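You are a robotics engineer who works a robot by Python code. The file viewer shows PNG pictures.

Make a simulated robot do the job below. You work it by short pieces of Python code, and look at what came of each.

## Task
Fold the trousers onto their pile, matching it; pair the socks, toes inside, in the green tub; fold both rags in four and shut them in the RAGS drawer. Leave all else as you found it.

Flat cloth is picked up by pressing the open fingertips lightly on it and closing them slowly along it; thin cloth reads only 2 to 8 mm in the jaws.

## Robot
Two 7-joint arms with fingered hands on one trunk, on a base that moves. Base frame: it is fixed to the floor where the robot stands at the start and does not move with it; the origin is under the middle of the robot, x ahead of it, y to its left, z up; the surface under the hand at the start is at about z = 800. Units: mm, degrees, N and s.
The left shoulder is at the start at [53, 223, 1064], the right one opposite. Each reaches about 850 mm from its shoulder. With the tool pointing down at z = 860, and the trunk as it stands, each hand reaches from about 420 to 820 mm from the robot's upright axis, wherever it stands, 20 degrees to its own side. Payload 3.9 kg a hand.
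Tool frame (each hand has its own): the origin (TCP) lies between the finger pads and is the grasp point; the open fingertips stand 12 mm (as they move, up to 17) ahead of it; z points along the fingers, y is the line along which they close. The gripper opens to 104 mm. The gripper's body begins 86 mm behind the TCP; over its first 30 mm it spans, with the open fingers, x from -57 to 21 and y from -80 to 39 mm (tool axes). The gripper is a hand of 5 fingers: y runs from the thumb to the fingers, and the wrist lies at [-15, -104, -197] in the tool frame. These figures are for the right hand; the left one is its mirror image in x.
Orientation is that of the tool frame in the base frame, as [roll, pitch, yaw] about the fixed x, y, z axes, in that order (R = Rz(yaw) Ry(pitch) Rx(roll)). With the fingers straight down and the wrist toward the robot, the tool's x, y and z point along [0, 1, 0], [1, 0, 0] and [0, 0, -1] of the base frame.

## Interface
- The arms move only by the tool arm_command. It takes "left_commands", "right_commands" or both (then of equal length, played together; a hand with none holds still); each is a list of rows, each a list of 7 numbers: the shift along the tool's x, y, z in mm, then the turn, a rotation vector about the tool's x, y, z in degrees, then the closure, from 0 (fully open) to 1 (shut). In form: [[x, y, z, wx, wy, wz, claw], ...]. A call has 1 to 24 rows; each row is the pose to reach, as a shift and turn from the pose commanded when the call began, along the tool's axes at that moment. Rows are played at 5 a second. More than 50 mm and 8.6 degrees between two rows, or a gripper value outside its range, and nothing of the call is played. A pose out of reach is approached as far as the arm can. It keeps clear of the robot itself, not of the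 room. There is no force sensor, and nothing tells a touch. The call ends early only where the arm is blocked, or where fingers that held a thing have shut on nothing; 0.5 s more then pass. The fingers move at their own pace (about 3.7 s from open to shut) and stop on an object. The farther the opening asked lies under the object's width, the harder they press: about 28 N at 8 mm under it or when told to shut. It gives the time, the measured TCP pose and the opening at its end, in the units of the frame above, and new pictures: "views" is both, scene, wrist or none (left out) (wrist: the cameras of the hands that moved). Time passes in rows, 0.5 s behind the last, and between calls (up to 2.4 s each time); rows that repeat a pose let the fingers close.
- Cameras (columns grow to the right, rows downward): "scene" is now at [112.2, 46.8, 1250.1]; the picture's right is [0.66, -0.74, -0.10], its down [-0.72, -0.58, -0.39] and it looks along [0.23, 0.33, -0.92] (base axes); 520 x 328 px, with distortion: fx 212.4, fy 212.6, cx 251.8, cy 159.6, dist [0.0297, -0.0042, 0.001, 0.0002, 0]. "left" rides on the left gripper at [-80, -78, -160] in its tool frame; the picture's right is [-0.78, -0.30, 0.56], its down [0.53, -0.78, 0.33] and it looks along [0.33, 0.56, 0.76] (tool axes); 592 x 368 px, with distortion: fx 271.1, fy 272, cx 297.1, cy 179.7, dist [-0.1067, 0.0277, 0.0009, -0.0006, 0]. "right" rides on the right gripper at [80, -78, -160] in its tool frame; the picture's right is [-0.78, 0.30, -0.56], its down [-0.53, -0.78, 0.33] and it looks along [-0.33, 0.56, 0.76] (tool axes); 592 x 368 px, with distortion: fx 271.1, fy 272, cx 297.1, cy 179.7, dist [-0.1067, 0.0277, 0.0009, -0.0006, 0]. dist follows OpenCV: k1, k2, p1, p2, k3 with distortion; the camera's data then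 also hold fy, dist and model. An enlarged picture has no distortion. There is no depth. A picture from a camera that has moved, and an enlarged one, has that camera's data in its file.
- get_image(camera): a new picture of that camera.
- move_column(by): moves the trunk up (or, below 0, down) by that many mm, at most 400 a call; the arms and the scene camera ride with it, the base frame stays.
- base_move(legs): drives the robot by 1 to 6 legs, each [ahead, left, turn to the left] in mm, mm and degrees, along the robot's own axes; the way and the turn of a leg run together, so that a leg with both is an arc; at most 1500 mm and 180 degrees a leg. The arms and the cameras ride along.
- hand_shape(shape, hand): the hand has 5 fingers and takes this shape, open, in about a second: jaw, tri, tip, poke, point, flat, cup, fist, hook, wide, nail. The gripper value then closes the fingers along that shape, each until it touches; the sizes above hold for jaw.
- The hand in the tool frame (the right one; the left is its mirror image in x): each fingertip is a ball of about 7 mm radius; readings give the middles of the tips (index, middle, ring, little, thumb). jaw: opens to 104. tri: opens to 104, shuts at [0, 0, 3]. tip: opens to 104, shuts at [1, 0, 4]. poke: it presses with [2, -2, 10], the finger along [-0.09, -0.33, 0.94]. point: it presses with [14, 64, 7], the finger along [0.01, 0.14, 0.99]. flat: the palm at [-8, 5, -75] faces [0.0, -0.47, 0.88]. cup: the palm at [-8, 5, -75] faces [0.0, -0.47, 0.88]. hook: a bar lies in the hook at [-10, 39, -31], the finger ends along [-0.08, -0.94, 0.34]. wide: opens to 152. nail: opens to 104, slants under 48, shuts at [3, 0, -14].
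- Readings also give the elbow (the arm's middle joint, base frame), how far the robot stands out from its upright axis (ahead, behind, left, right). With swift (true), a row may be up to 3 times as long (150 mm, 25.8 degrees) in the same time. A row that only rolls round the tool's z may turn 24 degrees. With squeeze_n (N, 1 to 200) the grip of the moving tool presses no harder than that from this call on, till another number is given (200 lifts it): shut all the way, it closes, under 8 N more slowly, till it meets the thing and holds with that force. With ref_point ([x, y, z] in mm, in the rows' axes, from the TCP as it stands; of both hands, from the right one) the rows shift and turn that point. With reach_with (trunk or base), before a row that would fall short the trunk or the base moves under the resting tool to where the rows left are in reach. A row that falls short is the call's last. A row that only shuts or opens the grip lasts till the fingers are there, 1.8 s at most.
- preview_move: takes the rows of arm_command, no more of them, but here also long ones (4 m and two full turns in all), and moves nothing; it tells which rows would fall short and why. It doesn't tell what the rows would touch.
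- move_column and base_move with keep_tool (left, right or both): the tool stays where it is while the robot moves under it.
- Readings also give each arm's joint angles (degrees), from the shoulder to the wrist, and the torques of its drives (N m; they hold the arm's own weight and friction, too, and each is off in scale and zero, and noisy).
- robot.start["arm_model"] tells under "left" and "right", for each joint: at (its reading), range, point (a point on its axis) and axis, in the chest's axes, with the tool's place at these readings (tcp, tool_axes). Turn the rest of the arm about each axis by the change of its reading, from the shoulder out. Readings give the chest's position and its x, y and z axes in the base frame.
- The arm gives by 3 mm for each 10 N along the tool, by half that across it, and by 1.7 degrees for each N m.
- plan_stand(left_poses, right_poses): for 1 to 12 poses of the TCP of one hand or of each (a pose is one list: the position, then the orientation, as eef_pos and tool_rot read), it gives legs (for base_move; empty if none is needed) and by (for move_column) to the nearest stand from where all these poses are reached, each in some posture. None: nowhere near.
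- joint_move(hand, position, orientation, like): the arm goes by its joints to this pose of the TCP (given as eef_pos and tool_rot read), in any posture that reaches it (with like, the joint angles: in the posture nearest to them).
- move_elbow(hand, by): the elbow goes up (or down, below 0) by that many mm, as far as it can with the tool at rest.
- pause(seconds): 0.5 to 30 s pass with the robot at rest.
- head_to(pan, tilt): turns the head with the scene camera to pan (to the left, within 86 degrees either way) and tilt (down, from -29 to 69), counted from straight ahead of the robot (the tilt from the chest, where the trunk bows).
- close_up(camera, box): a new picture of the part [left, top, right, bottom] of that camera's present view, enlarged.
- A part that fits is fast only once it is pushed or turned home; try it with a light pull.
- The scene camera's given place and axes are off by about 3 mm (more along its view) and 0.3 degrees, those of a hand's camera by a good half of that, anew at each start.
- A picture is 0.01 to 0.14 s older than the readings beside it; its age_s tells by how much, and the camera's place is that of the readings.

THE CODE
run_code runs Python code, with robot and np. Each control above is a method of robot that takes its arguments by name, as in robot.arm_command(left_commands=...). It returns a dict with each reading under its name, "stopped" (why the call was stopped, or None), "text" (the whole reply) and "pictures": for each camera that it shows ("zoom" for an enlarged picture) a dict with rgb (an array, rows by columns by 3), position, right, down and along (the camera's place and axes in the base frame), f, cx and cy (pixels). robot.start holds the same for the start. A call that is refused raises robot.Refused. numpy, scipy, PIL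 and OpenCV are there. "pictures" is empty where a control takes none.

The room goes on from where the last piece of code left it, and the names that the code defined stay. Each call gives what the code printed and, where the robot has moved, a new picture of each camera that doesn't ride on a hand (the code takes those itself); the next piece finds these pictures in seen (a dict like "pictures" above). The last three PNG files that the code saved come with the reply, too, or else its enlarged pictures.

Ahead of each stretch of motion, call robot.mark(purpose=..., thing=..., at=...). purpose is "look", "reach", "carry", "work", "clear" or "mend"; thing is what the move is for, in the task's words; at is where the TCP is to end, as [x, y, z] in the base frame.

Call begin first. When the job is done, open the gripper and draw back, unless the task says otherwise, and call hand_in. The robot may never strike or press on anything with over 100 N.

Request:
begin()

```text
The code runs in /workdir/runs/start0.
time: 0.0
left_eef_pos: [411.1, 443.5, 882.0]
left_tool_rot: [-179.9, 0.1, 90.0]
left_width: 103.6
left_shape: jaw
left_fingertips: [[-5.8, 58.1, 2.9], [11.2, 59.2, 3.8], [28.2, 59.5, -0.1], [42.9, 56.8, -19.3], [-0.7, -59.5, 2.2]]
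left_joint angles: [3.3, 62.3, 30.0, 121.3, 64.7, -87.8, 15.2]
left_joint torques: [8.36, 8.39, 5.6, 1.67, -0.01, 0.71, 0.08]
left_elbow: [57.0, 518.0, 919.0]
right_eef_pos: [498.7, 71.4, 861.7]
right_tool_rot: [-179.9, 0.1, 90.0]
right_width: 103.6
right_shape: jaw
right_fingertips: [[5.6, 58.6, 3.0], [-10.4, 59.4, 4.2], [-27.9, 58.8, 0.3], [-42.6, 57.1, -18.3], [-0.4, -58.9, 1.9]]
right_joint angles: [82.4, 5.7, -73.4, 99.2, -142.2, 102.8, -100.9]
right_joint torques: [17.48, -1.64, 7.41, 3.3, -0.82, -0.12, 0.1]
right_elbow: [369.0, -236.0, 978.0]
trunk travel left (down, up): [-187.0, 205.0]
robot x, y, heading: [-7.0, -1.7, -0.2]
stands out: [580.0, 420.0, 590.0, 300.0]
chest position: [14.7, 2.4, 1069.0]
chest axes: [[0.9885, -0.0003, -0.151], [0.0, 1.0, -0.0022], [0.151, 0.0022, 0.9885]]
head pan, tilt: [41.9, 60.7]
at 0 s; pictures: scene
```

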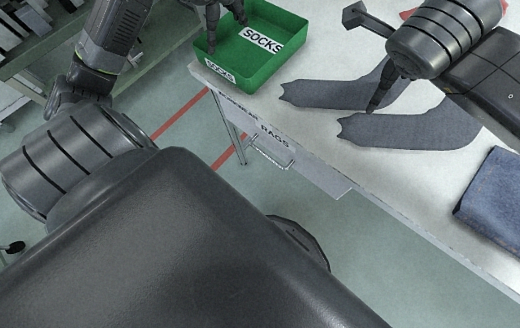

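```python
import json
s=robot.start
for k,v in s.items():
    if k not in('pictures',): print(k, v if k!='text' else '')
print(s['pictures'].keys())
for k,v in s['pictures'].items():
    print(k,{a:b for a,b in v.items() if a!='rgb'})
from PIL import Image
for c in ['left','right']:
    r=robot.get_image(camera=c)
    p=r['pictures'][c]
    print({a:b for a,b in p.items() if a!='rgb'})
    Image.fromarray(p['rgb']).resize((1184,736)).save(c+'.png')
print([m for m in dir(robot) if not m.startswith('_')])
```

```text
stopped None
text 
time 0.0
left_eef_pos [411.1, 443.5, 882.0]
left_tool_rot [-179.9, 0.1, 90.0]
left_width 103.6
left_shape jaw
left_fingertips [[-5.8, 58.1, 2.9], [11.2, 59.2, 3.8], [28.2, 59.5, -0.1], [42.9, 56.8, -19.3], [-0.7, -59.5, 2.2]]
left_joint angles [3.3, 62.3, 30.0, 121.3, 64.7, -87.8, 15.2]
left_joint torques [8.36, 8.39, 5.6, 1.67, -0.01, 0.71, 0.08]
left_elbow [57.0, 518.0, 919.0]
right_eef_pos [498.7, 71.4, 861.7]
right_tool_rot [-179.9, 0.1, 90.0]
right_width 103.6
right_shape jaw
right_fingertips [[5.6, 58.6, 3.0], [-10.4, 59.4, 4.2], [-27.9, 58.8, 0.3], [-42.6, 57.1, -18.3], [-0.4, -58.9, 1.9]]
right_joint angles [82.4, 5.7, -73.4, 99.2, -142.2, 102.8, -100.9]
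right_joint torques [17.48, -1.64, 7.41, 3.3, -0.82, -0.12, 0.1]
right_elbow [369.0, -236.0, 978.0]
trunk travel left (down, up) [-187.0, 205.0]
robot x, y, heading [-7.0, -1.7, -0.2]
stands out [580.0, 420.0, 590.0, 300.0]
chest position [14.7, 2.4, 1069.0]
chest axes [[0.9885, -0.0003, -0.151], [0.0, 1.0, -0.0022], [0.151, 0.0022, 0.9885]]
head pan, tilt [41.9, 60.7]
arm_model {'left': {'at': [3.34, 62.32, 30.04, 121.33, 64.71, -87.81, 15.15], 'range': [[-66.0, 170.0], [-23.0, 147.0], [-147.0, 147.0], [2.0, 144.0], [-164.0, 164.0], [-115.0, 115.0], [-172.0, 172.0]], 'point': [[38.6, 151.1, 0.8], [38.6, 220.7, 1.0], [41.3, 307.8, -44.4], [64.3, 515.7, -140.4], [141.3, 507.8, -79.1], [285.6, 453.8, 57.2], [324.9, 453.9, 18.7]], 'axis': [[0.0003, -1.0, -0.0022], [0.9982, 0.0002, 0.0595], [-0.0273, -0.8866, 0.4618], [0.5454, -0.4004, -0.7363], [-0.7014, 0.263, -0.6625], [-0.1819, -0.9647, -0.1904], [-0.7155, -0.003, 0.6986]], 'slides': [False, False, False, False, False, False, False], 'tcp': [418.6, 439.5, -122.1], 'tool_axes': [[-0.0007, 1.0, 0.0035], [0.9885, 0.0002, 0.151], [0.151, 0.0036, -0.9885]]}, 'right': {'at': [82.4, 5.66, -73.4, 99.24, -142.24, 102.81, -100.91], 'range': [[-66.0, 170.0], [-23.0, 147.0], [-147.0, 147.0], [2.0, 144.0], [-164.0, 164.0], [-115.0, 115.0], [-172.0, 172.0]], 'point': [[38.7, -155.9, 0.1], [38.7, -225.4, 0.0], [135.7, -235.1, -12.9], [364.5, -238.5, -37.4], [381.6, -144.8, -11.0], [375.6, 51.9, 48.7], [414.9, 52.0, 10.3]], 'axis': [[0.0003, -1.0, -0.0022], [-0.1312, 0.0022, -0.9914], [0.9866, -0.098, -0.1307], [0.0979, -0.2864, 0.9531], [-0.0293, 0.9564, 0.2904], [-0.6865, 0.1919, -0.7013], [0.7149, 0.0024, -0.6992]], 'slides': [False, False, False, False, False, False, False], 'tcp': [508.5, 67.5, -130.5], 'tool_axes': [[0.0001, 1.0,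 0.0036], [0.9887, -0.0007, 0.1502], [0.1502, 0.0036, -0.9887]]}}
dict_keys(['scene', 'right', 'left'])
scene {'position': array([ 112.2,   46.8, 1250.1]), 'right': array([ 0.6603, -0.7444, -0.0992]), 'down': array([-0.7153, -0.5832, -0.385 ]), 'along': array([ 0.2287,  0.3252, -0.9176]), 'f': 212.4, 'cx': 251.8, 'cy': 159.6, 'fy': 212.6, 'dist': array([ 0.0297, -0.0042,  0.001 ,  0.0002,  0.    ]), 'model': 'radial', 'age_s': 0.029}
right {'position': array([ 421.6,  151.3, 1021.7]), 'right': array([ 0.2975, -0.775 ,  0.5576]), 'down': array([-0.777 , -0.5359, -0.3303]), 'along': array([ 0.5548, -0.335 , -0.7615]), 'f': 271.1, 'cx': 297.1, 'cy': 179.7, 'fy': 272.0, 'dist': array([-0.1067,  0.0277,  0.0009, -0.0006,  0.    ]), 'model': 'radial', 'age_s': 0.042}
left {'position': array([ 333.9,  363.9, 1041.8]), 'right': array([-0.2953, -0.7776, -0.5552]), 'down': array([-0.7779,  0.533 , -0.3327]), 'along': array([ 0.5546,  0.3337, -0.7623]), 'f': 271.1, 'cx': 297.1, 'cy': 179.7, 'fy': 272.0, 'dist': array([-0.1067,  0.0277,  0.0009, -0.0006,  0.    ]), 'model': 'radial', 'age_s': 0.029}
{'position': array([ 333.9,  363.9, 1041.8]), 'right': array([-0.2953, -0.7776, -0.5552]), 'down': array([-0.7779,  0.533 , -0.3327]), 'along': array([ 0.5546,  0.3337, -0.7623]), 'f': 271.1, 'cx': 297.1, 'cy': 179.7, 'fy': 272.0, 'dist': array([-0.1067,  0.0277,  0.0009, -0.0006,  0.    ]), 'model': 'radial', 'age_s': 0.029}
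{'position': array([ 421.6,  151.3, 1021.7]), 'right': array([ 0.2975, -0.775 ,  0.5576]), 'down': array([-0.777 , -0.5359, -0.3303]), 'along': array([ 0.5548, -0.335 , -0.7615]), 'f': 271.1, 'cx': 297.1, 'cy': 179.7, 'fy': 272.0, 'dist': array([-0.1067,  0.0277,  0.0009, -0.0006,  0.    ]), 'model': 'radial', 'age_s': 0.042}
['Refused', 'start']
at 0 s; pictures: left.png, right.png
```

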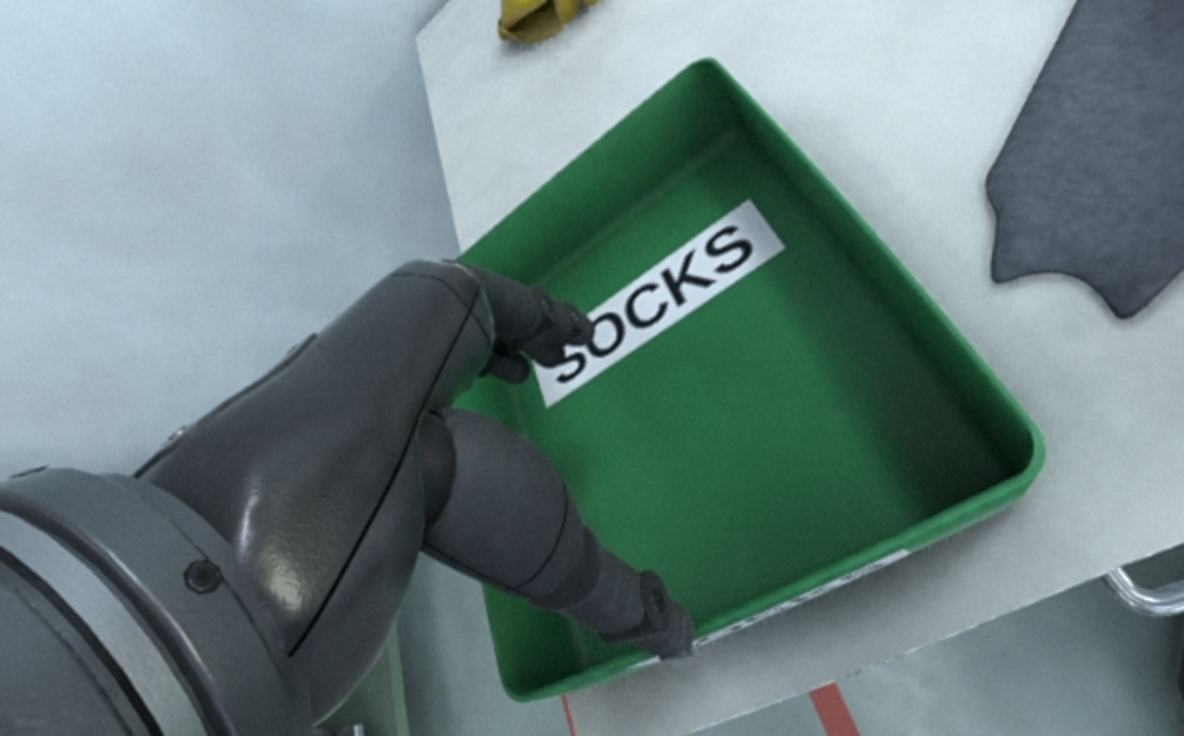

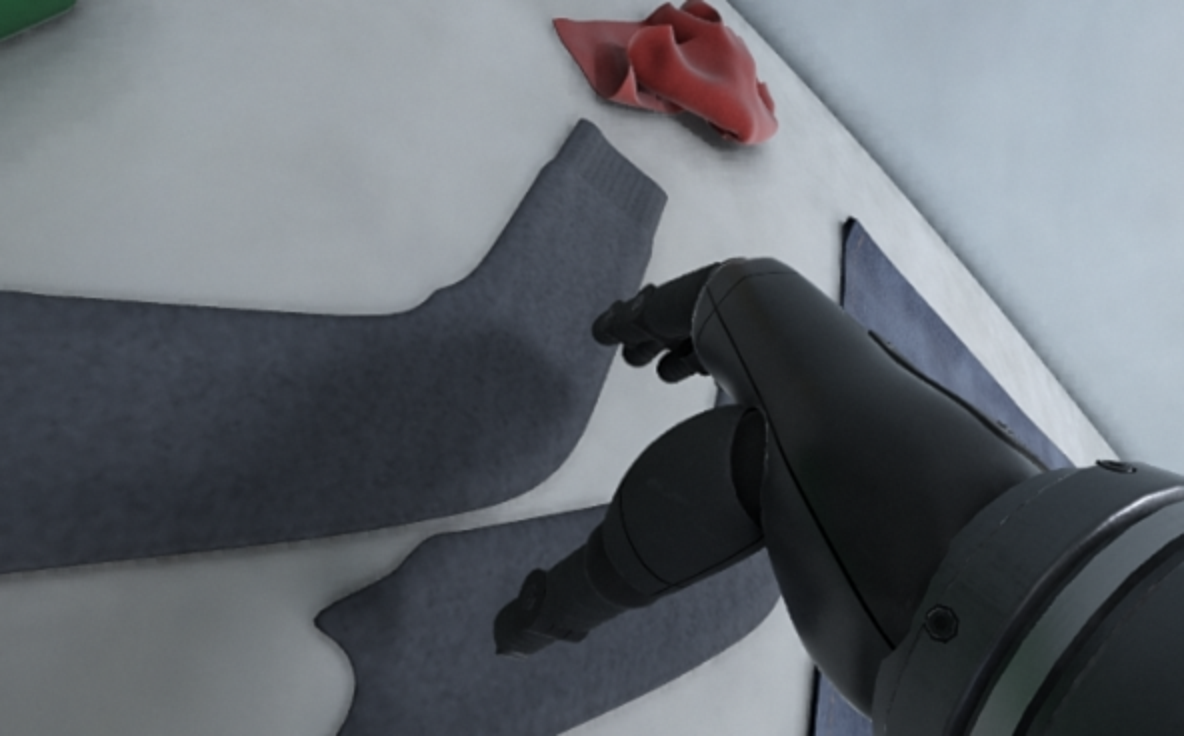

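```python
import cv2
from scipy.spatial.transform import Rotation as Rot
robot.mark(purpose="look", thing="table with trousers, socks and rags", at=[498,71,862])
PICS={}
def save(p,name,sc=2):
    im=Image.fromarray(p['rgb']); im.resize((im.width*sc,im.height*sc),Image.LANCZOS).save(name+'.png')
r=robot.head_to(pan=0,tilt=45); PICS['a']=r['pictures']['scene']; save(PICS['a'],'a')
r=robot.head_to(pan=-45,tilt=45); PICS['b']=r['pictures']['scene']; save(PICS['b'],'b')
print(r['text'])
```

```text
time: 3.0
left_eef_pos: [411.4, 443.5, 881.9]
left_tool_rot: [-179.9, 0.1, 90.0]
left_width: 103.6
left_shape: jaw
left_fingertips: [[-5.8, 58.1, 2.9], [11.2, 59.2, 3.8], [28.2, 59.5, -0.1], [42.9, 56.8, -19.3], [-0.7, -59.5, 2.2]]
left_joint angles: [3.4, 62.4, 29.9, 121.2, 64.8, -87.8, 15.2]
left_joint torques: [7.94, 8.21, 5.82, 1.92, 0.04, 0.66, 0.11]
left_elbow: [57.0, 518.0, 920.0]
right_eef_pos: [498.8, 71.6, 861.5]
right_tool_rot: [-179.8, 0.1, 90.0]
right_width: 103.6
right_shape: jaw
right_fingertips: [[5.6, 58.6, 3.0], [-10.4, 59.4, 4.2], [-27.9, 58.8, 0.3], [-42.6, 57.1, -18.3], [-0.4, -58.9, 1.9]]
right_joint angles: [82.4, 5.6, -73.4, 99.1, -142.2, 102.8, -101.0]
right_joint torques: [17.55, -2.07, 7.04, 2.63, -0.78, -0.08, 0.1]
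right_elbow: [369.0, -236.0, 978.0]
trunk travel left (down, up): [-187.0, 205.0]
robot x, y, heading: [-7.0, -1.7, -0.2]
stands out: [580.0, 420.0, 590.0, 290.0]
chest position: [14.7, 2.3, 1069.0]
chest axes: [[0.9885, -0.0003, -0.151], [0.0, 1.0, -0.0022], [0.151, 0.0022, 0.9885]]
head pan, tilt: [-45.0, 45.0]
at 3 s; pictures: scene, a.png, b.png
```

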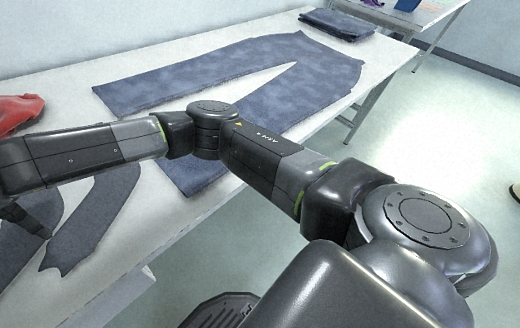

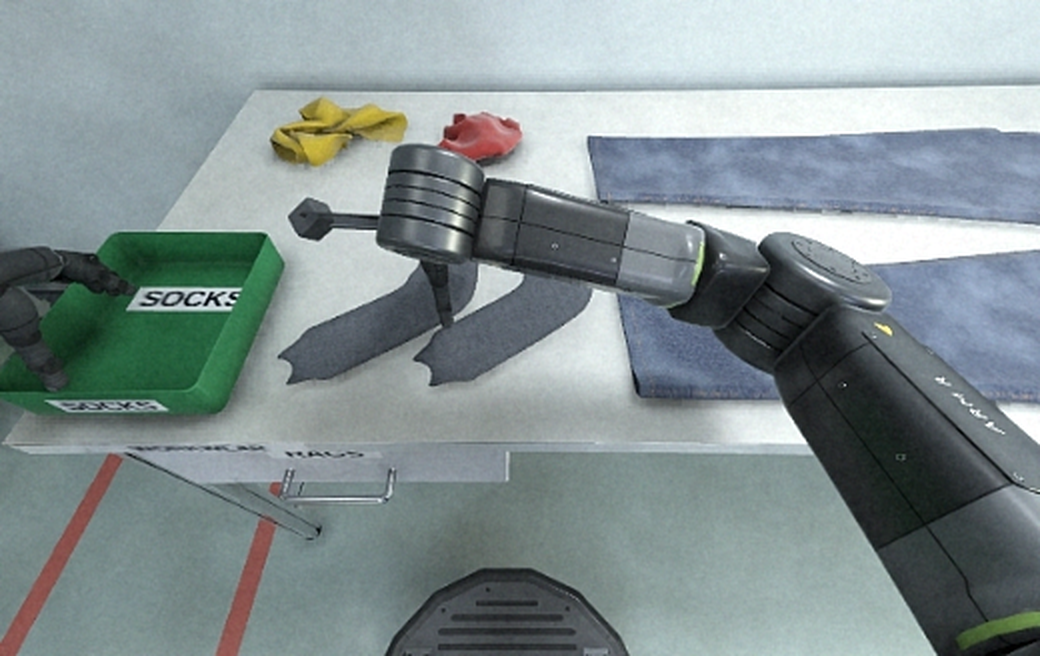

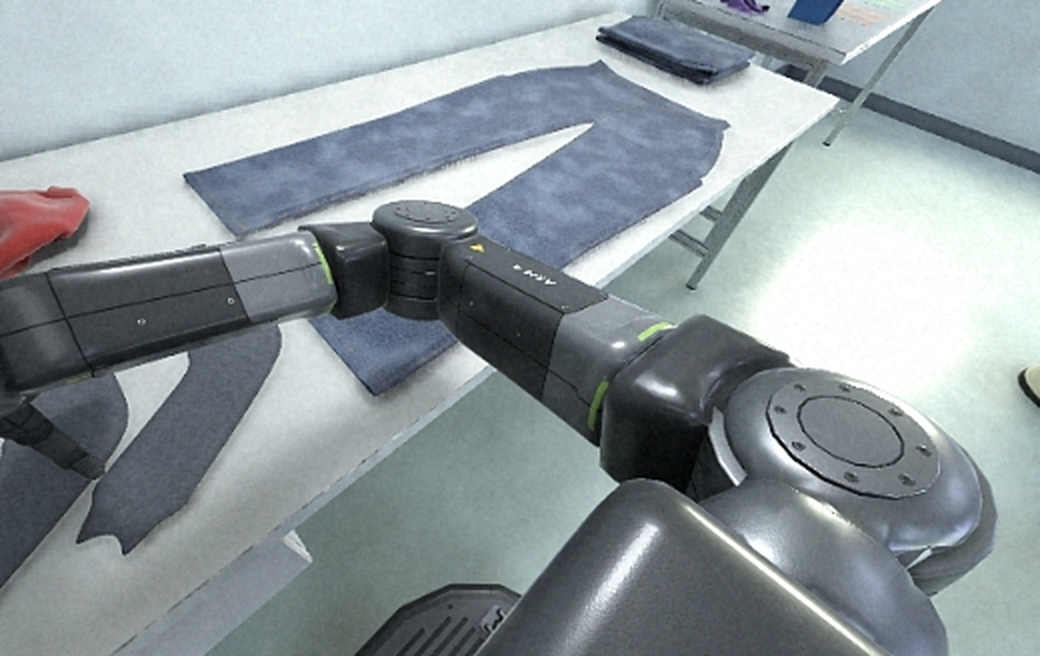

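```python
def KD(p):
    K=np.array([[p['f'],0,p['cx']],[0,p.get('fy',p['f']),p['cy']],[0,0,1.]])
    d=np.array(p['dist'],float) if p.get('dist') is not None else np.zeros(5)
    return K,d
def ray(p,u,v):
    K,d=KD(p)
    n=cv2.undistortPointsIter(np.array([[[u,v]]],float),K,d,None,None,(3,50,1e-9))[0,0] if hasattr(cv2,'undistortPointsIter') else cv2.undistortPoints(np.array([[[u,v]]],float),K,d)[0,0]
    r=np.array(p['right'])*n[0]+np.array(p['down'])*n[1]+np.array(p['along'])
    return np.array(p['position'],float), r/np.linalg.norm(r)
def onz(p,u,v,z=800):
    o,r=ray(p,u,v); return o+r*(z-o[2])/r[2]
def proj(p,P):
    P=np.asarray(P,float); sh=P.shape[:-1]; P=P.reshape(-1,3)-np.array(p['position'])
    X=P@np.array(p['right']);Y=P@np.array(p['down']);Z=P@np.array(p['along'])
    K,d=KD(p); Zs=np.where(Z>1,Z,1)
    x=X/Zs;y=Y/Zs;r2=x*x+y*y
    k=1+d[0]*r2+d[1]*r2**2+d[4]*r2**3
    xd=x*k+2*d[2]*x*y+d[3]*(r2+2*x*x); yd=y*k+d[2]*(r2+2*y*y)+2*d[3]*x*y
    u=K[0,0]*xd+K[0,2]; v=K[1,1]*yd+K[1,2]
    bad=(Z<=1)|(r2>3.2); u[bad]=-1e4; v[bad]=-1e4
    return np.stack([u,v],-1).reshape(sh+(2,))
def tri(*obs):
    A=np.zeros((3,3));b=np.zeros(3);R=[]
    for p,u,v in obs:
        o,r=ray(p,u,v);M=np.eye(3)-np.outer(r,r);A+=M;b+=M@o;R.append((o,M))
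    X=np.linalg.solve(A,b); return X,[round(float(np.linalg.norm(M@(X-o))),1) for o,M in R]
def ortho(ps,xr,yr,z=800,s=1.0,name=None,grid=50,marks=None):
    # picture: up=+x, left=+y
    if isinstance(ps,dict): ps=[ps]
    xs=np.arange(xr[1],xr[0],-1/s); ys=np.arange(yr[1],yr[0],-1/s)
    Y,X=np.meshgrid(ys,xs); P=np.stack([X,Y,np.full_like(X,z)],-1)
    out=np.zeros(X.shape+(3,),np.uint8)
    for p in ps:
        uv=proj(p,P).astype(np.float32); h,w=p['rgb'].shape[:2]
        m=(uv[...,0]>=0)&(uv[...,0]<=w-1)&(uv[...,1]>=0)&(uv[...,1]<=h-1)
        im=cv2.remap(np.ascontiguousarray(p['rgb']),uv[...,0],uv[...,1],cv2.INTER_CUBIC)
        out[m]=im[m]
    raw=out.copy()
    if grid:
        ov=out.copy()
        for x in range(int(np.ceil(xr[0]/grid))*grid,int(xr[1]),grid):
            r=int(round((xr[1]-x)*s)); cv2.line(ov,(0,r),(out.shape[1],r),(255,255,0),1)
        for y in range(int(np.ceil(yr[0]/grid))*grid,int(yr[1]),grid):
            c=int(round((yr[1]-y)*s)); cv2.line(ov,(c,0),(c,out.shape[0]),(255,255,0),1)
        out=cv2.addWeighted(out,0.72,ov,0.28,0)
        st=grid if grid*s>=38 else grid*2
        for x in range(int(np.ceil(xr[0]/st))*st,int(xr[1]),st):
            cv2.putText(out,str(x),(2,int((xr[1]-x)*s)+4),0,0.4,(255,0,0),1,cv2.LINE_AA)
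        for y in range(int(np.ceil(yr[0]/st))*st,int(yr[1]),st):
            cv2.putText(out,str(y),(int((yr[1]-y)*s)-14,12),0,0.4,(255,0,0),1,cv2.LINE_AA)
    if marks is not None:
        for m in marks:
            cv2.circle(out,(int((yr[1]-m[1])*s),int((xr[1]-m[0])*s)),3,(0,255,0),-1)
    if name: Image.fromarray(out).save(name+'.png')
    return raw
def zoom(cam,box,name=None):
    r=robot.close_up(camera=cam,box=[int(b) for b in box]); p=r['pictures']['zoom']
    if name: Image.fromarray(p['rgb']).save(name+'.png')
    return p
z1=zoom('scene',[290,0,390,55],'z1'); print({a:b for a,b in z1.items() if a!='rgb'}, z1['rgb'].shape)
z2=zoom('scene',[220,10,400,120],'z2')
ortho([PICS['b'],PICS['a']],(200,1200),(-1900,700),s=0.6,name='o',grid=100);
```

```text
{'position': array([ 123.6,  -54.7, 1269. ]), 'right': array([-0.6991, -0.7068,  0.1083]), 'down': array([-0.6011,  0.499 , -0.6243]), 'along': array([ 0.3872, -0.5015, -0.7737]), 'f': 1123.7, 'cx': -199.4, 'cy': 852.0, 'age_s': 0.025} (327, 520, 3)
at 3 s; pictures: z1.png, z2.png, o.png
```

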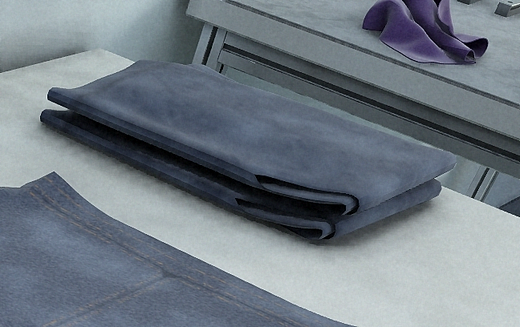

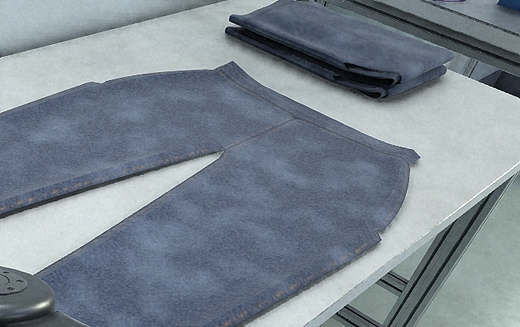

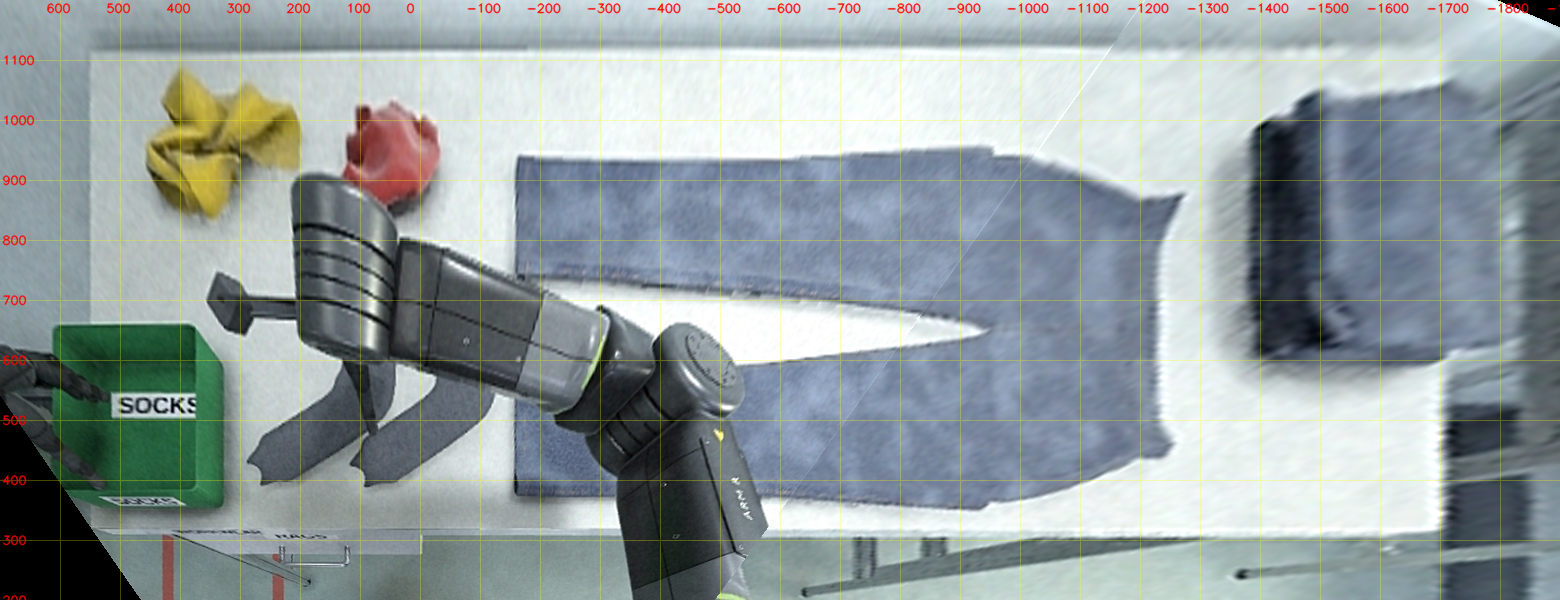

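```python
import time
z3=zoom('scene',[305,5,385,50],'z3')
z4=zoom('scene',[400,100,520,260],'z4')
robot.mark(purpose="look", thing="floor on the way to the trousers", at=[498,71,862])
t=time.time()
r=robot.head_to(pan=-85,tilt=40); PICS['c']=r['pictures']['scene']; save(PICS['c'],'c')
print(time.time()-t, r['time'])
print(robot.plan_stand(left_poses=[[930,-250,815,180,0,90]],right_poses=[[900,-1130,815,180,0,90]]))
```

```text
2.3922271728515625 4.5
{'stopped': None, 'text': 'legs: [[375.0, -675.0, 0.0]]\nby: 200.0', 'legs': [[375.0, -675.0, 0.0]], 'by': 200.0, 'pictures': {}}
at 4 s; pictures: scene, z3.png, z4.png, c.png
```

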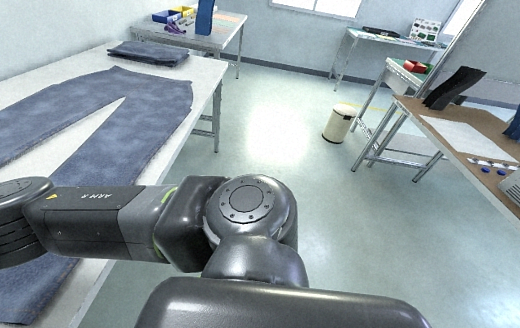

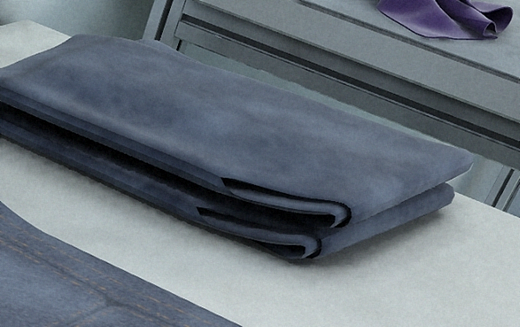

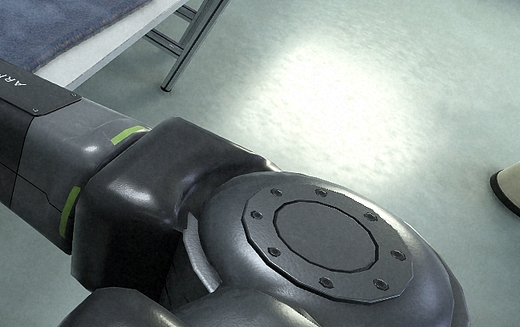

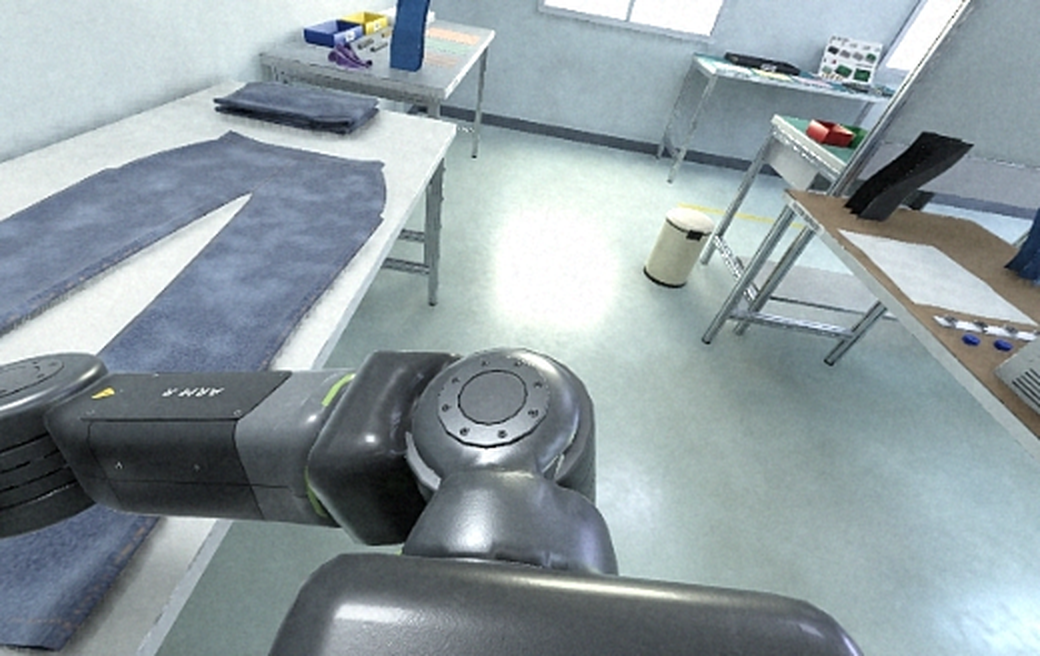

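```python
c=PICS['c'];a=PICS['a'];b=PICS['b'];s0=robot.start['pictures']['scene']
print('leg',onz(c,216.5,152,0),onz(b,346,144.5,0))
print('bin',onz(c,332,142,0),'other table leg',onz(c,353.5,172,0),'corner',onz(c,393,96,800),onz(c,519,225,800))
print('left leg',onz(a,159,267,0),onz(s0,245,165,0))
print('base front',onz(a,255,284,200),onz(a,255,284,300),onz(a,255,284,400))
L0=robot.start['pictures']['left'];R0=robot.start['pictures']['right']
# sock corner triangulation for table height
print(tri((a,139,177.5),(L0,497,140)), tri((a,144,192),(L0,562,158)))
print(tri((a,207,179),(R0,158,311.5)),tri((s0,337,119),(R0,158,311.5)))
AM=robot.start['arm_model']
def fk_chest(hand,q):
    m=AM[hand]; R=np.eye(3); t=np.zeros(3); pts=[];axs=[]
    for i in range(7):
        ax=np.array(m['axis'][i]); ax=ax/np.linalg.norm(ax); p=np.array(m['point'][i])
        pts.append(R@p+t); axs.append(R@ax)
        Ri=Rot.from_rotvec(ax*np.radians(q[i]-m['at'][i])).as_matrix()
        t=t+R@(p-Ri@p); R=R@Ri
    return R@np.array(m['tcp'])+t, R@np.array(m['tool_axes']).T, np.array(pts), np.array(axs)
r=robot.get_image(camera='scene'); print(r.keys())
for h in('left','right'):
    P,Rm,pts,_=fk_chest(h,AM[h]['at']); C=np.array(robot.start['chest axes']).T
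    print(C@P+robot.start['chest position'], (C@pts.T).T+robot.start['chest position'])
for yy,xx in[(350,700),(350,800),(350,900),(535,700),(535,800)]:
    print(xx,yy,robot.plan_stand(left_poses=[[xx,yy,815,180,0,90]],right_poses=[[xx,-yy,815,180,0,90]])['text'])
```

```text
leg [  352.04657575 -1627.34897512     0.        ] [  349.81139561 -1634.05709023     0.        ]
bin [ -871.34451057 -2158.64862649     0.        ] other table leg [ -986.98890257 -1685.29211873     0.        ] corner [ -861.6340899  -1592.75319182   800.        ] [-828.97035703 -564.52731878  800.        ]
left leg [365.31189083 495.5374905    0.        ] [368.38260286 498.8739174    0.        ]
base front [263.47943397 -13.21582349 200.        ] [252.56425195 -11.71241379 300.        ] [241.64906994 -10.2090041  400.        ]
(array([429.57533696, 287.75879747, 800.49791614]), [2.0, 2.0]) (array([390.67481338, 263.70435047, 799.31087102]), [0.7, 0.7])
(array([422.62676543, 116.11421075, 805.82052424]), [2.2, 2.2]) (array([422.17510631, 117.29332987, 812.56935978]), [1.8, 1.8])
dict_keys(['stopped', 'text', 'taken', 'pictures'])
[410.049   441.5058  884.12865] [[  52.9769   153.49018 1063.62978]
 [  53.0071   223.09062 1063.67436]
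 [  48.82065  310.08993 1018.19714]
 [  57.06015  517.77183  919.37076]
 [ 142.43095  509.98359  968.35619]
 [ 305.6528   456.24016 1081.41824]
 [ 338.68735  456.24367 1037.42647]]
[497.64675  69.46035 863.06875] [[  52.97005 -153.51139 1063.59813]
 [  52.95495 -223.01161 1063.65218]
 [ 146.89155 -232.76909 1036.27487]
 [ 369.36085 -236.29163  977.5153 ]
 [ 390.2506  -142.53868 1000.82346]
 [ 393.3343    54.29446 1060.31017]
 [ 426.38395   54.29819 1016.41725]]
700 350 legs: [[75.0, 0.0, 0.0]]
by: 0.0
800 350 legs: [[150.0, 0.0, 0.0]]
by: -100.0
900 350 legs: [[375.0, 0.0, 0.0]]
by: 200.0
700 535 legs: [[150.0, 0.0, 0.0]]
by: -100.0
800 535 legs: [[300.0, 0.0, 0.0]]
by: 100.0
at 4 s; pictures: scene
```

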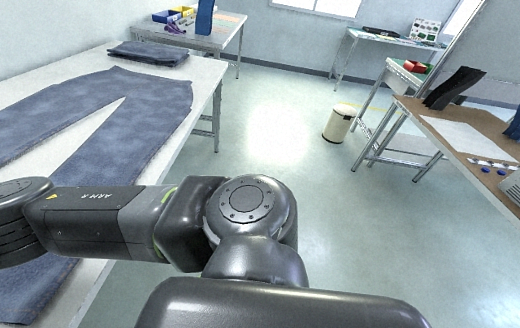

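```python
for uv in[(185,150),(250,210),(330,275),(390,325)]:
    print('chest edge',onz(s0,*uv,1100).round(),onz(s0,*uv,1000).round(),onz(s0,*uv,800).round())
print('tub rim',tri((a,133,117),(L0,353,30)),tri((a,97,193),(L0,520,225)))
for h in (-187,-100,0,100,200): pass
def Rt(yaw=0,tilt=0,roll=0):
    # yaw: heading of the fingers side (tool y) from +x; tilt: fingers lean forward (toward tool y); roll about heading
    R0=np.array([[0,1,0],[1,0,0],[0,0,-1.]]).T
    return Rot.from_euler('z',yaw,degrees=True).as_matrix()@Rot.from_euler('y',-tilt,degrees=True).as_matrix()@Rot.from_euler('x',roll,degrees=True).as_matrix()@R0
def rpy(R): return Rot.from_matrix(R).as_euler('xyz',degrees=True).round(2).tolist()
def pose6(P,R): return [float(x) for x in P]+rpy(R)
for xx in (700,750,800,850,900,950,1000):
  for tl in(0,30):
    r=robot.plan_stand(left_poses=[pose6([xx,-700+400,815],Rt(0,tl))],right_poses=[pose6([xx,-700-400,815],Rt(0,tl))]); print(xx,tl,r.get('legs'),r.get('by'))
```

```text
chest edge [ 122.  148. 1100.] [ 128.  215. 1000.] [140. 350. 800.]
chest edge [ 120.   76. 1100.] [ 126.   95. 1000.] [136. 133. 800.]
chest edge [ 123.   13. 1100.] [ 131.   -9. 1000.] [145. -53. 800.]
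chest edge [ 125.  -23. 1100.] [ 133.  -69. 1000.] [ 150. -161.  800.]
tub rim (array([587.22072333, 327.25482005, 858.13718933]), [2.7, 2.7]) (array([356.9491292 , 327.20423996, 858.7180506 ]), [1.5, 1.5])
700 0 [[225.0, -525.0, 0.0]] 0.0
700 30 [[150.0, -525.0, 0.0]] 0.0
750 0 [[225.0, -600.0, 0.0]] 0.0
750 30 [[225.0, -525.0, 0.0]] 0.0
800 0 [[225.0, -600.0, 0.0]] 0.0
800 30 [[225.0, -525.0, 0.0]] 0.0
850 0 [[300.0, -675.0, 0.0]] 100.0
850 30 [[225.0, -600.0, 0.0]] 0.0
900 0 [[375.0, -675.0, 0.0]] 200.0
900 30 [[225.0, -675.0, 0.0]] 0.0
950 0 [[375.0, -675.0, 0.0]] 200.0
950 30 [[225.0, -675.0, 0.0]] 0.0
1000 0 None None
1000 30 [[300.0, -675.0, 0.0]] 100.0
at 4 s; pictures: scene
```

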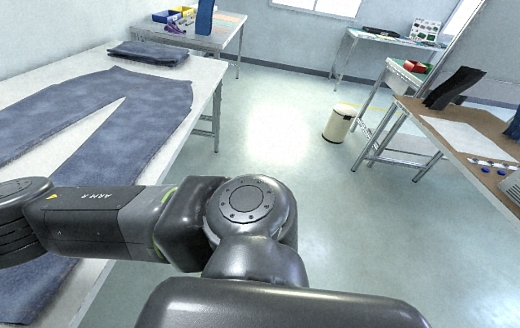

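```python
from scipy.optimize import least_squares
C0=np.array(robot.start['chest axes']).T; CP0=np.array(robot.start['chest position'])-np.array([-7,-1.7,0])
def ik(hand,P,R,chest,q0=None,n=1,seed=0,margin=4):
    Cp,C=chest; Pc=C.T@(np.array(P,float)-Cp); Rc=C.T@R
    rg=np.array(AM[hand]['range']); lo=rg[:,0]+margin; hi=rg[:,1]-margin
    rng=np.random.default_rng(seed); out=[]
    for k in range(n):
        qs=np.clip(np.array(q0 if q0 is not None else AM[hand]['at'],float),lo+.1,hi-.1) if k==0 else rng.uniform(lo,hi)
        def f(q):
            p,r,_,_=fk_chest(hand,q)
            return np.r_[p-Pc,200*Rot.from_matrix(r@Rc.T).as_rotvec(),0.003*(q-qs)]
        def J(q):
            p,r,pts,ax=fk_chest(hand,q)
            return np.vstack([np.cross(ax,p-pts).T*np.pi/180,200*ax.T*np.pi/180,0.003*np.eye(7)])
        s=least_squares(f,qs,jac=J,bounds=(lo,hi),max_nfev=60)
        out.append((float(np.linalg.norm(s.fun[:6])),s.x))
    out.sort(key=lambda t:round(t[0]))
    return out[0] if n==1 else out
def chest_at(x,y,dz=0): return (CP0+np.array([x,y,dz]),C0)
for bx in(0,100,200):
    ch=chest_at(bx,0)
    for dy in(400,480):
        line=[]
        for P,Rr in[([385,dy,812],Rt(0,0)),([385,dy,812],Rt(30,0)),([650,dy,1080],Rt(0,0)),([930,dy,830],Rt(0,0)),([930,dy,830],Rt(0,20)),([930,dy,830],Rt(20,20))]:
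            e,q=ik('left',P,Rr,ch); line.append((round(e),q.round().astype(int).tolist()))
        print(bx,dy,*line,sep='\n   ')
```

```text
0
   400
   (0, [-8, 51, 29, 131, 53, -84, 17])
   (0, [1, 52, 16, 137, 33, -99, 50])
   (0, [-43, 134, 60, 61, 106, -66, 11])
   (121, [89, 15, -30, 7, 38, -31, -12])
   (89, [87, 16, -51, 7, 69, -17, -20])
   (84, [88, 14, -76, 7, 43, -18, 39])
0
   480
   (0, [-10, 50, 39, 119, 60, -82, 1])
   (0, [-6, 50, 31, 127, 38, -91, 36])
   (0, [-46, 133, 61, 46, 111, -68, -5])
   (139, [89, 21, -41, 7, 53, -29, -18])
   (109, [86, 21, -40, 7, 70, -17, -33])
   (101, [87, 19, -55, 7, 34, -16, 26])
100
   400
   (16, [-2, 22, 53, 140, 54, -111, -10])
   (44, [-4, 32, 41, 140, 40, -111, 25])
   (0, [-20, 121, 43, 88, 105, -65, 21])
   (45, [91, 17, -33, 7, 44, -44, -16])
   (7, [88, 20, -44, 7, 71, -30, -29])
   (0, [84, 17, -36, 16, 19, -34, 24])
100
   480
   (0, [-21, 35, 60, 131, 65, -91, -9])
   (0, [-20, 34, 54, 140, 43, -95, 23])
   (0, [-17, 120, 34, 77, 112, -64, 5])
   (65, [90, 23, -30, 7, 47, -42, -24])
   (29, [87, 25, -37, 7, 74, -29, -40])
   (17, [87, 21, -37, 7, 34, -26, 8])
200
   400
   (37, [-16, 14, 78, 140, 76, -111, -22])
   (73, [-15, 15, 76, 140, 63, -111, 0])
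   (0, [1, 107, 36, 108, 99, -77, 28])
   (0, [77, 32, -36, 45, 47, -66, -2])
   (0, [58, 38, -23, 68, 41, -50, 4])
   (0, [58, 34, -27, 72, 15, -60, 35])
200
   480
   (0, [-27, 21, 79, 136, 75, -98, -23])
   (21, [-10, 16, 79, 140, 53, -111, -7])
   (0, [4, 101, 33, 97, 97, -81, 13])
   (0, [85, 29, -20, 19, 40, -61, -24])
   (0, [60, 37, -12, 55, 48, -50, -16])
   (0, [58, 36, -17, 63, 20, -53, 20])
at 4 s; pictures: none, as the robot has not moved
```

```python
from scipy.spatial.transform import Slerp
ST={}; CMD={}; LAST={}
def upd(r):
    for k,v in r.items():
        if k not in('pictures','text'): ST[k]=v
    LAST['r']=r
    return r
def meas(h): return np.array(ST[h+'_eef_pos'],float), Rot.from_euler('xyz',ST[h+'_tool_rot'],degrees=True).as_matrix()
def sync(hs=('left','right')):
    for h in hs:
        P,R=meas(h); CMD[h]=[P,R,CMD[h][2] if h in CMD else 0.0]
def chest(): return np.array(ST['chest position'],float),np.array(ST['chest axes']).T
def brief():
    print('t',ST['time'],'stopped',ST.get('stopped'),'base',ST['robot x, y, heading'],'chest',ST['chest position'])
    for h in('left','right'):
        print(' ',h,ST[h+'_eef_pos'],ST[h+'_tool_rot'],'w',ST[h+'_width'],'cmd',CMD[h][0].round(1),round(CMD[h][2],2),'q',np.round(ST[h+'_joint angles']).astype(int).tolist(),'elb',ST[h+'_elbow'])
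def ang(A,B): return np.degrees(np.linalg.norm(Rot.from_matrix(A.T@B).as_rotvec()))
def expand(wp,step=45,rstep=8):
    # wp: list of dicts {'left':(P,R,c),'right':(...),'n':min rows,'step':..}; None in a field keeps it
    hs=[h for h in('left','right') if any(h in w for w in wp)]
    cur={h:list(CMD[h]) for h in hs}; seq={h:[] for h in hs}
    for w in wp:
        tg={}
        for h in hs:
            t=list(w.get(h,(None,None,None)))+[None]*3
            tg[h]=[np.array(t[0],float) if t[0] is not None else cur[h][0], t[1] if t[1] is not None else cur[h][1], t[2] if t[2] is not None else cur[h][2]]
        n=max([w.get('n',1)]+[int(np.ceil(np.linalg.norm(tg[h][0]-cur[h][0])/w.get('step',step)-1e-6)) for h in hs]+[int(np.ceil(ang(tg[h][1],cur[h][1])/w.get('rstep',rstep)-1e-6)) for h in hs])
        for h in hs:
            rv=Rot.from_matrix(cur[h][1].T@tg[h][1]).as_rotvec()
            for i in range(1,n+1):
                f=i/n; seq[h].append([cur[h][0]+f*(tg[h][0]-cur[h][0]),cur[h][1]@Rot.from_rotvec(rv*f).as_matrix(),cur[h][2]+f*(tg[h][2]-cur[h][2])])
            cur[h]=tg[h]
    return seq
def rows_of(h,sq,ref=None):
    P0,R0,_=ref if ref is not None else CMD[h]
    return [[float(x) for x in np.r_[R0.T@(P-P0),np.degrees(Rot.from_matrix(R0.T@R).as_rotvec()),min(1,max(0,c))]] for P,R,c in sq]
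def prev(wp,**k):
    seq=expand(wp,**k); n=len(next(iter(seq.values())))
    idx=list(range(n)) if n<=24 else [int(round(i)) for i in np.linspace(0,n-1,24)]
    r=robot.preview_move(**{h+'_commands':rows_of(h,[seq[h][i] for i in idx]) for h in seq}); print(n,'rows:',r['text']); return r
def go(wp,step=45,rstep=8,quiet=False,**kw):
    seq=expand(wp,step,rstep); n=len(next(iter(seq.values())))
    nch=int(np.ceil(n/24)); cuts=[int(round(i*n/nch)) for i in range(nch+1)]
    for i,j in zip(cuts[:-1],cuts[1:]):
        r=upd(robot.arm_command(**{h+'_commands':rows_of(h,seq[h][i:j]) for h in seq},**kw))
        for h in seq: CMD[h]=list(seq[h][j-1])
        err=max(np.linalg.norm(meas(h)[0]-CMD[h][0]) for h in seq)
        extra=[l for l in r['text'].split('\n') if not any(l.startswith(k) for k in('time','left_','right_','trunk travel','robot x','stands out','chest ','head pan'))]
        if extra: print('NOTE',extra)
        if r['stopped'] or err>15:
            print('!!! stopped',r['stopped'],'err',round(err,1)); brief(); sync(list(seq)); return False
    if not quiet: brief()
    return True
def base(legs,**k):
    r=upd(robot.base_move(legs=[[float(x) for x in l] for l in legs],**k)); sync(); brief(); return r
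def base_to(x,y,hd=0,**k):
    bx,by,bh=ST['robot x, y, heading']; t=np.radians(bh); d=np.array([x-bx,y-by])
    return base([[d[0]*np.cos(t)+d[1]*np.sin(t),-d[0]*np.sin(t)+d[1]*np.cos(t),hd-bh if abs(hd-bh)>0.8 else 0]],**k)
def head(pan,tilt,name=None):
    r=upd(robot.head_to(pan=pan,tilt=tilt)); p=r['pictures']['scene']
    if name: PICS[name]=p
    return p
def snap(cam='scene',name=None,sc=2):
    p=robot.get_image(camera=cam)['pictures'][cam]
    if name: save(p,name,sc); PICS[name]=p
    return p
def mark(purpose,thing,at): robot.mark(purpose=purpose,thing=thing,at=[float(x) for x in at])
upd(robot.start); sync()
wp=[{'left':([411,446,925],),'right':([495,45,925],)},{'left':([400,470,960],Rt(0)),'right':([520,-200,960],Rt(0))},{'right':([400,-470,960],)}]
prev(wp)
```

```text
15 rows: every row is in reach
left fingertips at the last pose, as now bent (base frame): [[457.0, 463.0, 959.0], [458.0, 480.0, 958.0], [459.0, 497.0, 962.0], [456.0, 512.0, 981.0], [340.0, 469.0, 959.0]]
right fingertips at the last pose, as now bent (base frame): [[457.0, -465.0, 957.0], [458.0, -482.0, 956.0], [458.0, -499.0, 960.0], [456.0, -514.0, 979.0], [340.0, -471.0, 958.0]]
at 4 s; pictures: scene
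```

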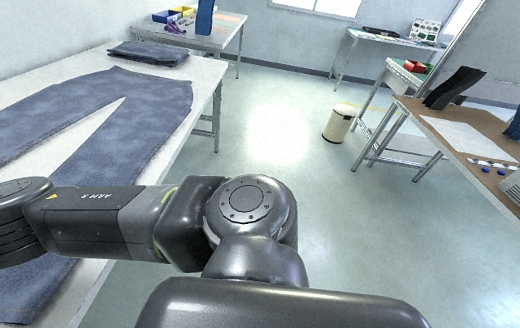

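```python
mark('reach','trousers',[400,-1150,940])
wp=[{'left':([411,446,925],),'right':([495,45,925],)},{'left':([370,470,940],Rt(0)),'right':([520,-200,940],Rt(0))},{'right':([370,-470,940],)}]
go(wp)
base_to(20,-670)
p=head(0,45,'d'); save(p,'d')
p=head(-45,35,'e'); save(p,'e')
```

```text
NOTE ["left joints allow a turn about the tool's z of: [100.0, -180.0]", "right joints allow a turn about the tool's z of: [70.0, 0.0]"]
t 8.7 stopped None base [-7.0, -1.7, -0.2] chest [12.5, -0.1, 1070.0]
  left [368.8, 469.1, 941.6] [-180.0, 0.1, 90.0] w 103.6 cmd [370. 470. 940.] 0.0 q [4, 62, 45, 121, 72, -100, 10] elb [55.0, 519.0, 923.0]
  right [368.4, -470.5, 939.9] [179.9, -0.1, 89.9] w 103.6 cmd [ 370. -470.  940.] 0.0 q [91, 108, -70, 121, -91, 64, -164] elb [-29.0, -541.0, 1083.0]
t 12.6 stopped None base [35.2, -672.3, 0.4] chest [43.9, -672.7, 1070.0]
  left [398.0, -201.6, 941.3] [-180.0, 0.1, 90.3] w 103.6 cmd [ 398.  -201.6  941.3] 0.0 q [4, 62, 45, 121, 72, -100, 10] elb [84.0, -154.0, 924.0]
  right [402.7, -1141.3, 941.0] [179.9, 0.0, 90.3] w 103.6 cmd [  402.7 -1141.3   941. ] 0.0 q [91, 108, -70, 121, -91, 64, -164] elb [6.0, -1215.0, 1083.0]
at 16 s; pictures: scene, d.png, e.png
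```

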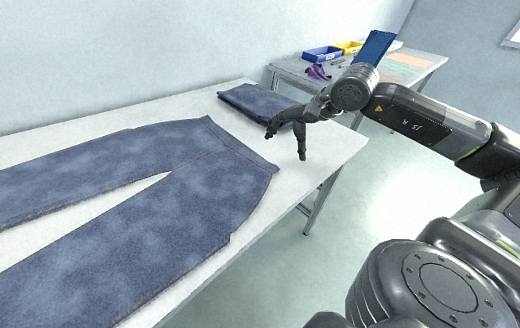

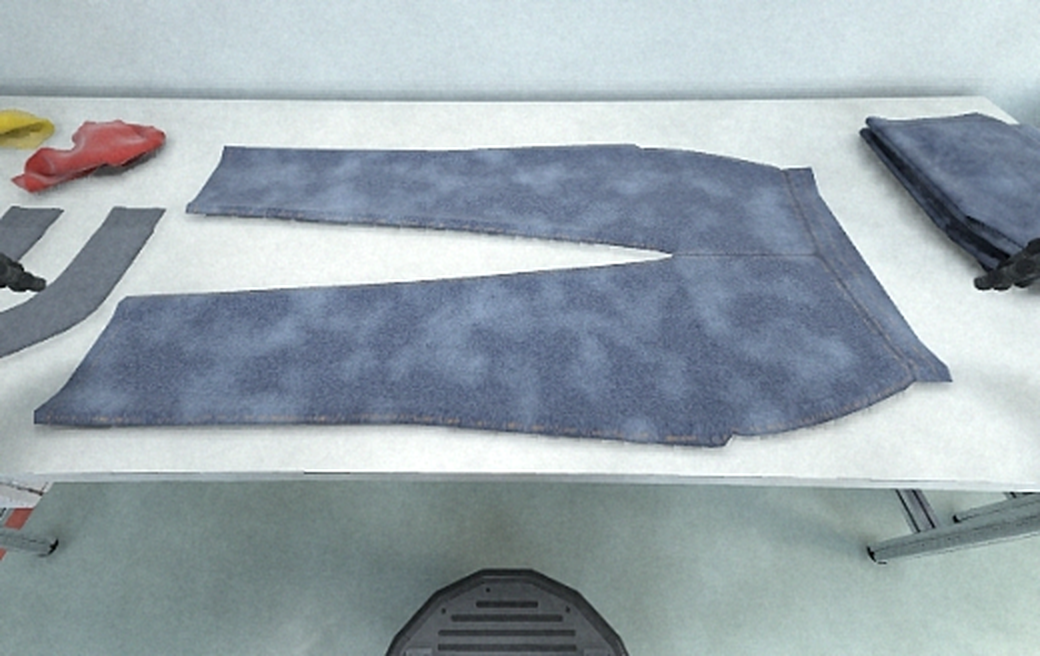

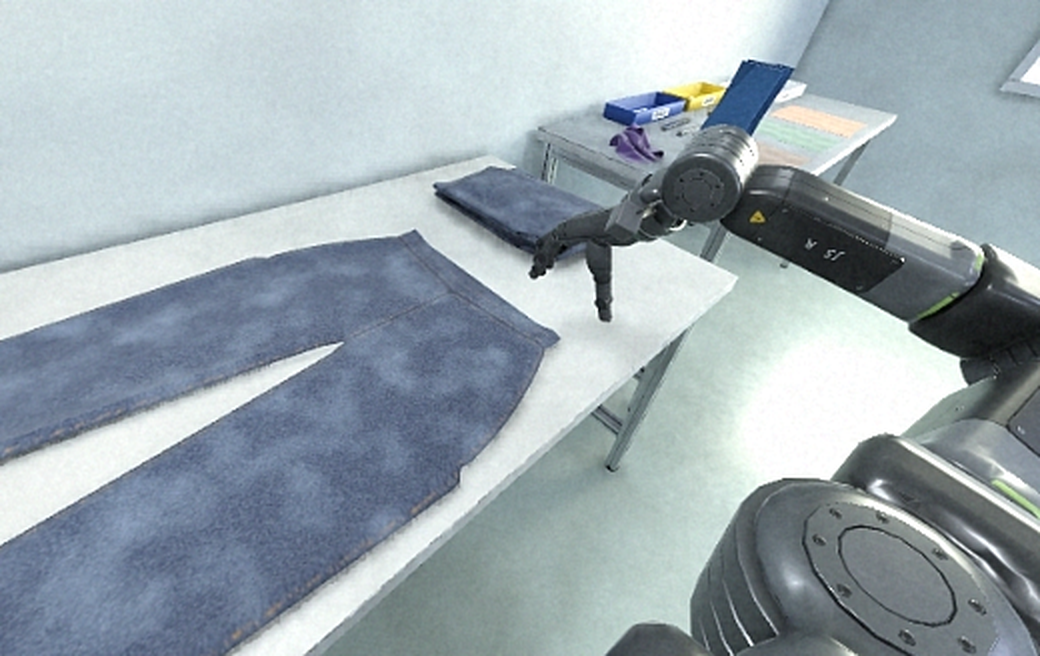

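```python
z1=zoom('scene',[210,75,310,138],'z1')
p=snap('right','r')
ortho([PICS['e'],PICS['d']],(250,1150),(-1750,-100),s=0.9,name='o',grid=50);
for e,q in ik('right',*meas('right'),chest(),n=16): print(round(e),q.round())
```

```text
0 [ 102.  107.  -78.  121.  -93.   68. -164.]
0 [ 18. 143. -40. 121. -25.  15. 152.]
0 [ 166.    9.  126.  121. -101.  -42. -115.]
0 [ 147.   -2.  112.  121.  -88.  -65. -117.]
0 [ -44.   73.   75.  121.  -98.   78. -165.]
0 [  68.  112.  -53.  121.  -86.   55. -164.]
0 [ -3.  65.  48. 121.  74. -96.  12.]
0 [ 45. 121. -42. 121. 102. -41.  14.]
0 [ 20. 141. -39. 121. -34.  17. 161.]
0 [141.  -4. 108. 121.  95.  72.  63.]
22 [  15.  143.  -45.  122. -160.  -12.  -74.]
22 [  15.  143.  -45.  122. -160.  -12.  -74.]
42 [  20.   43.   46.  121. -121.  111.  168.]
42 [  20.   43.   46.  121. -121.  111.  168.]
42 [  20.   43.   46.  121. -121.  111.  168.]
516 [ 166.   69.  143.   52.  160. -111.  168.]
at 16 s; pictures: z1.png, r.png, o.png
```

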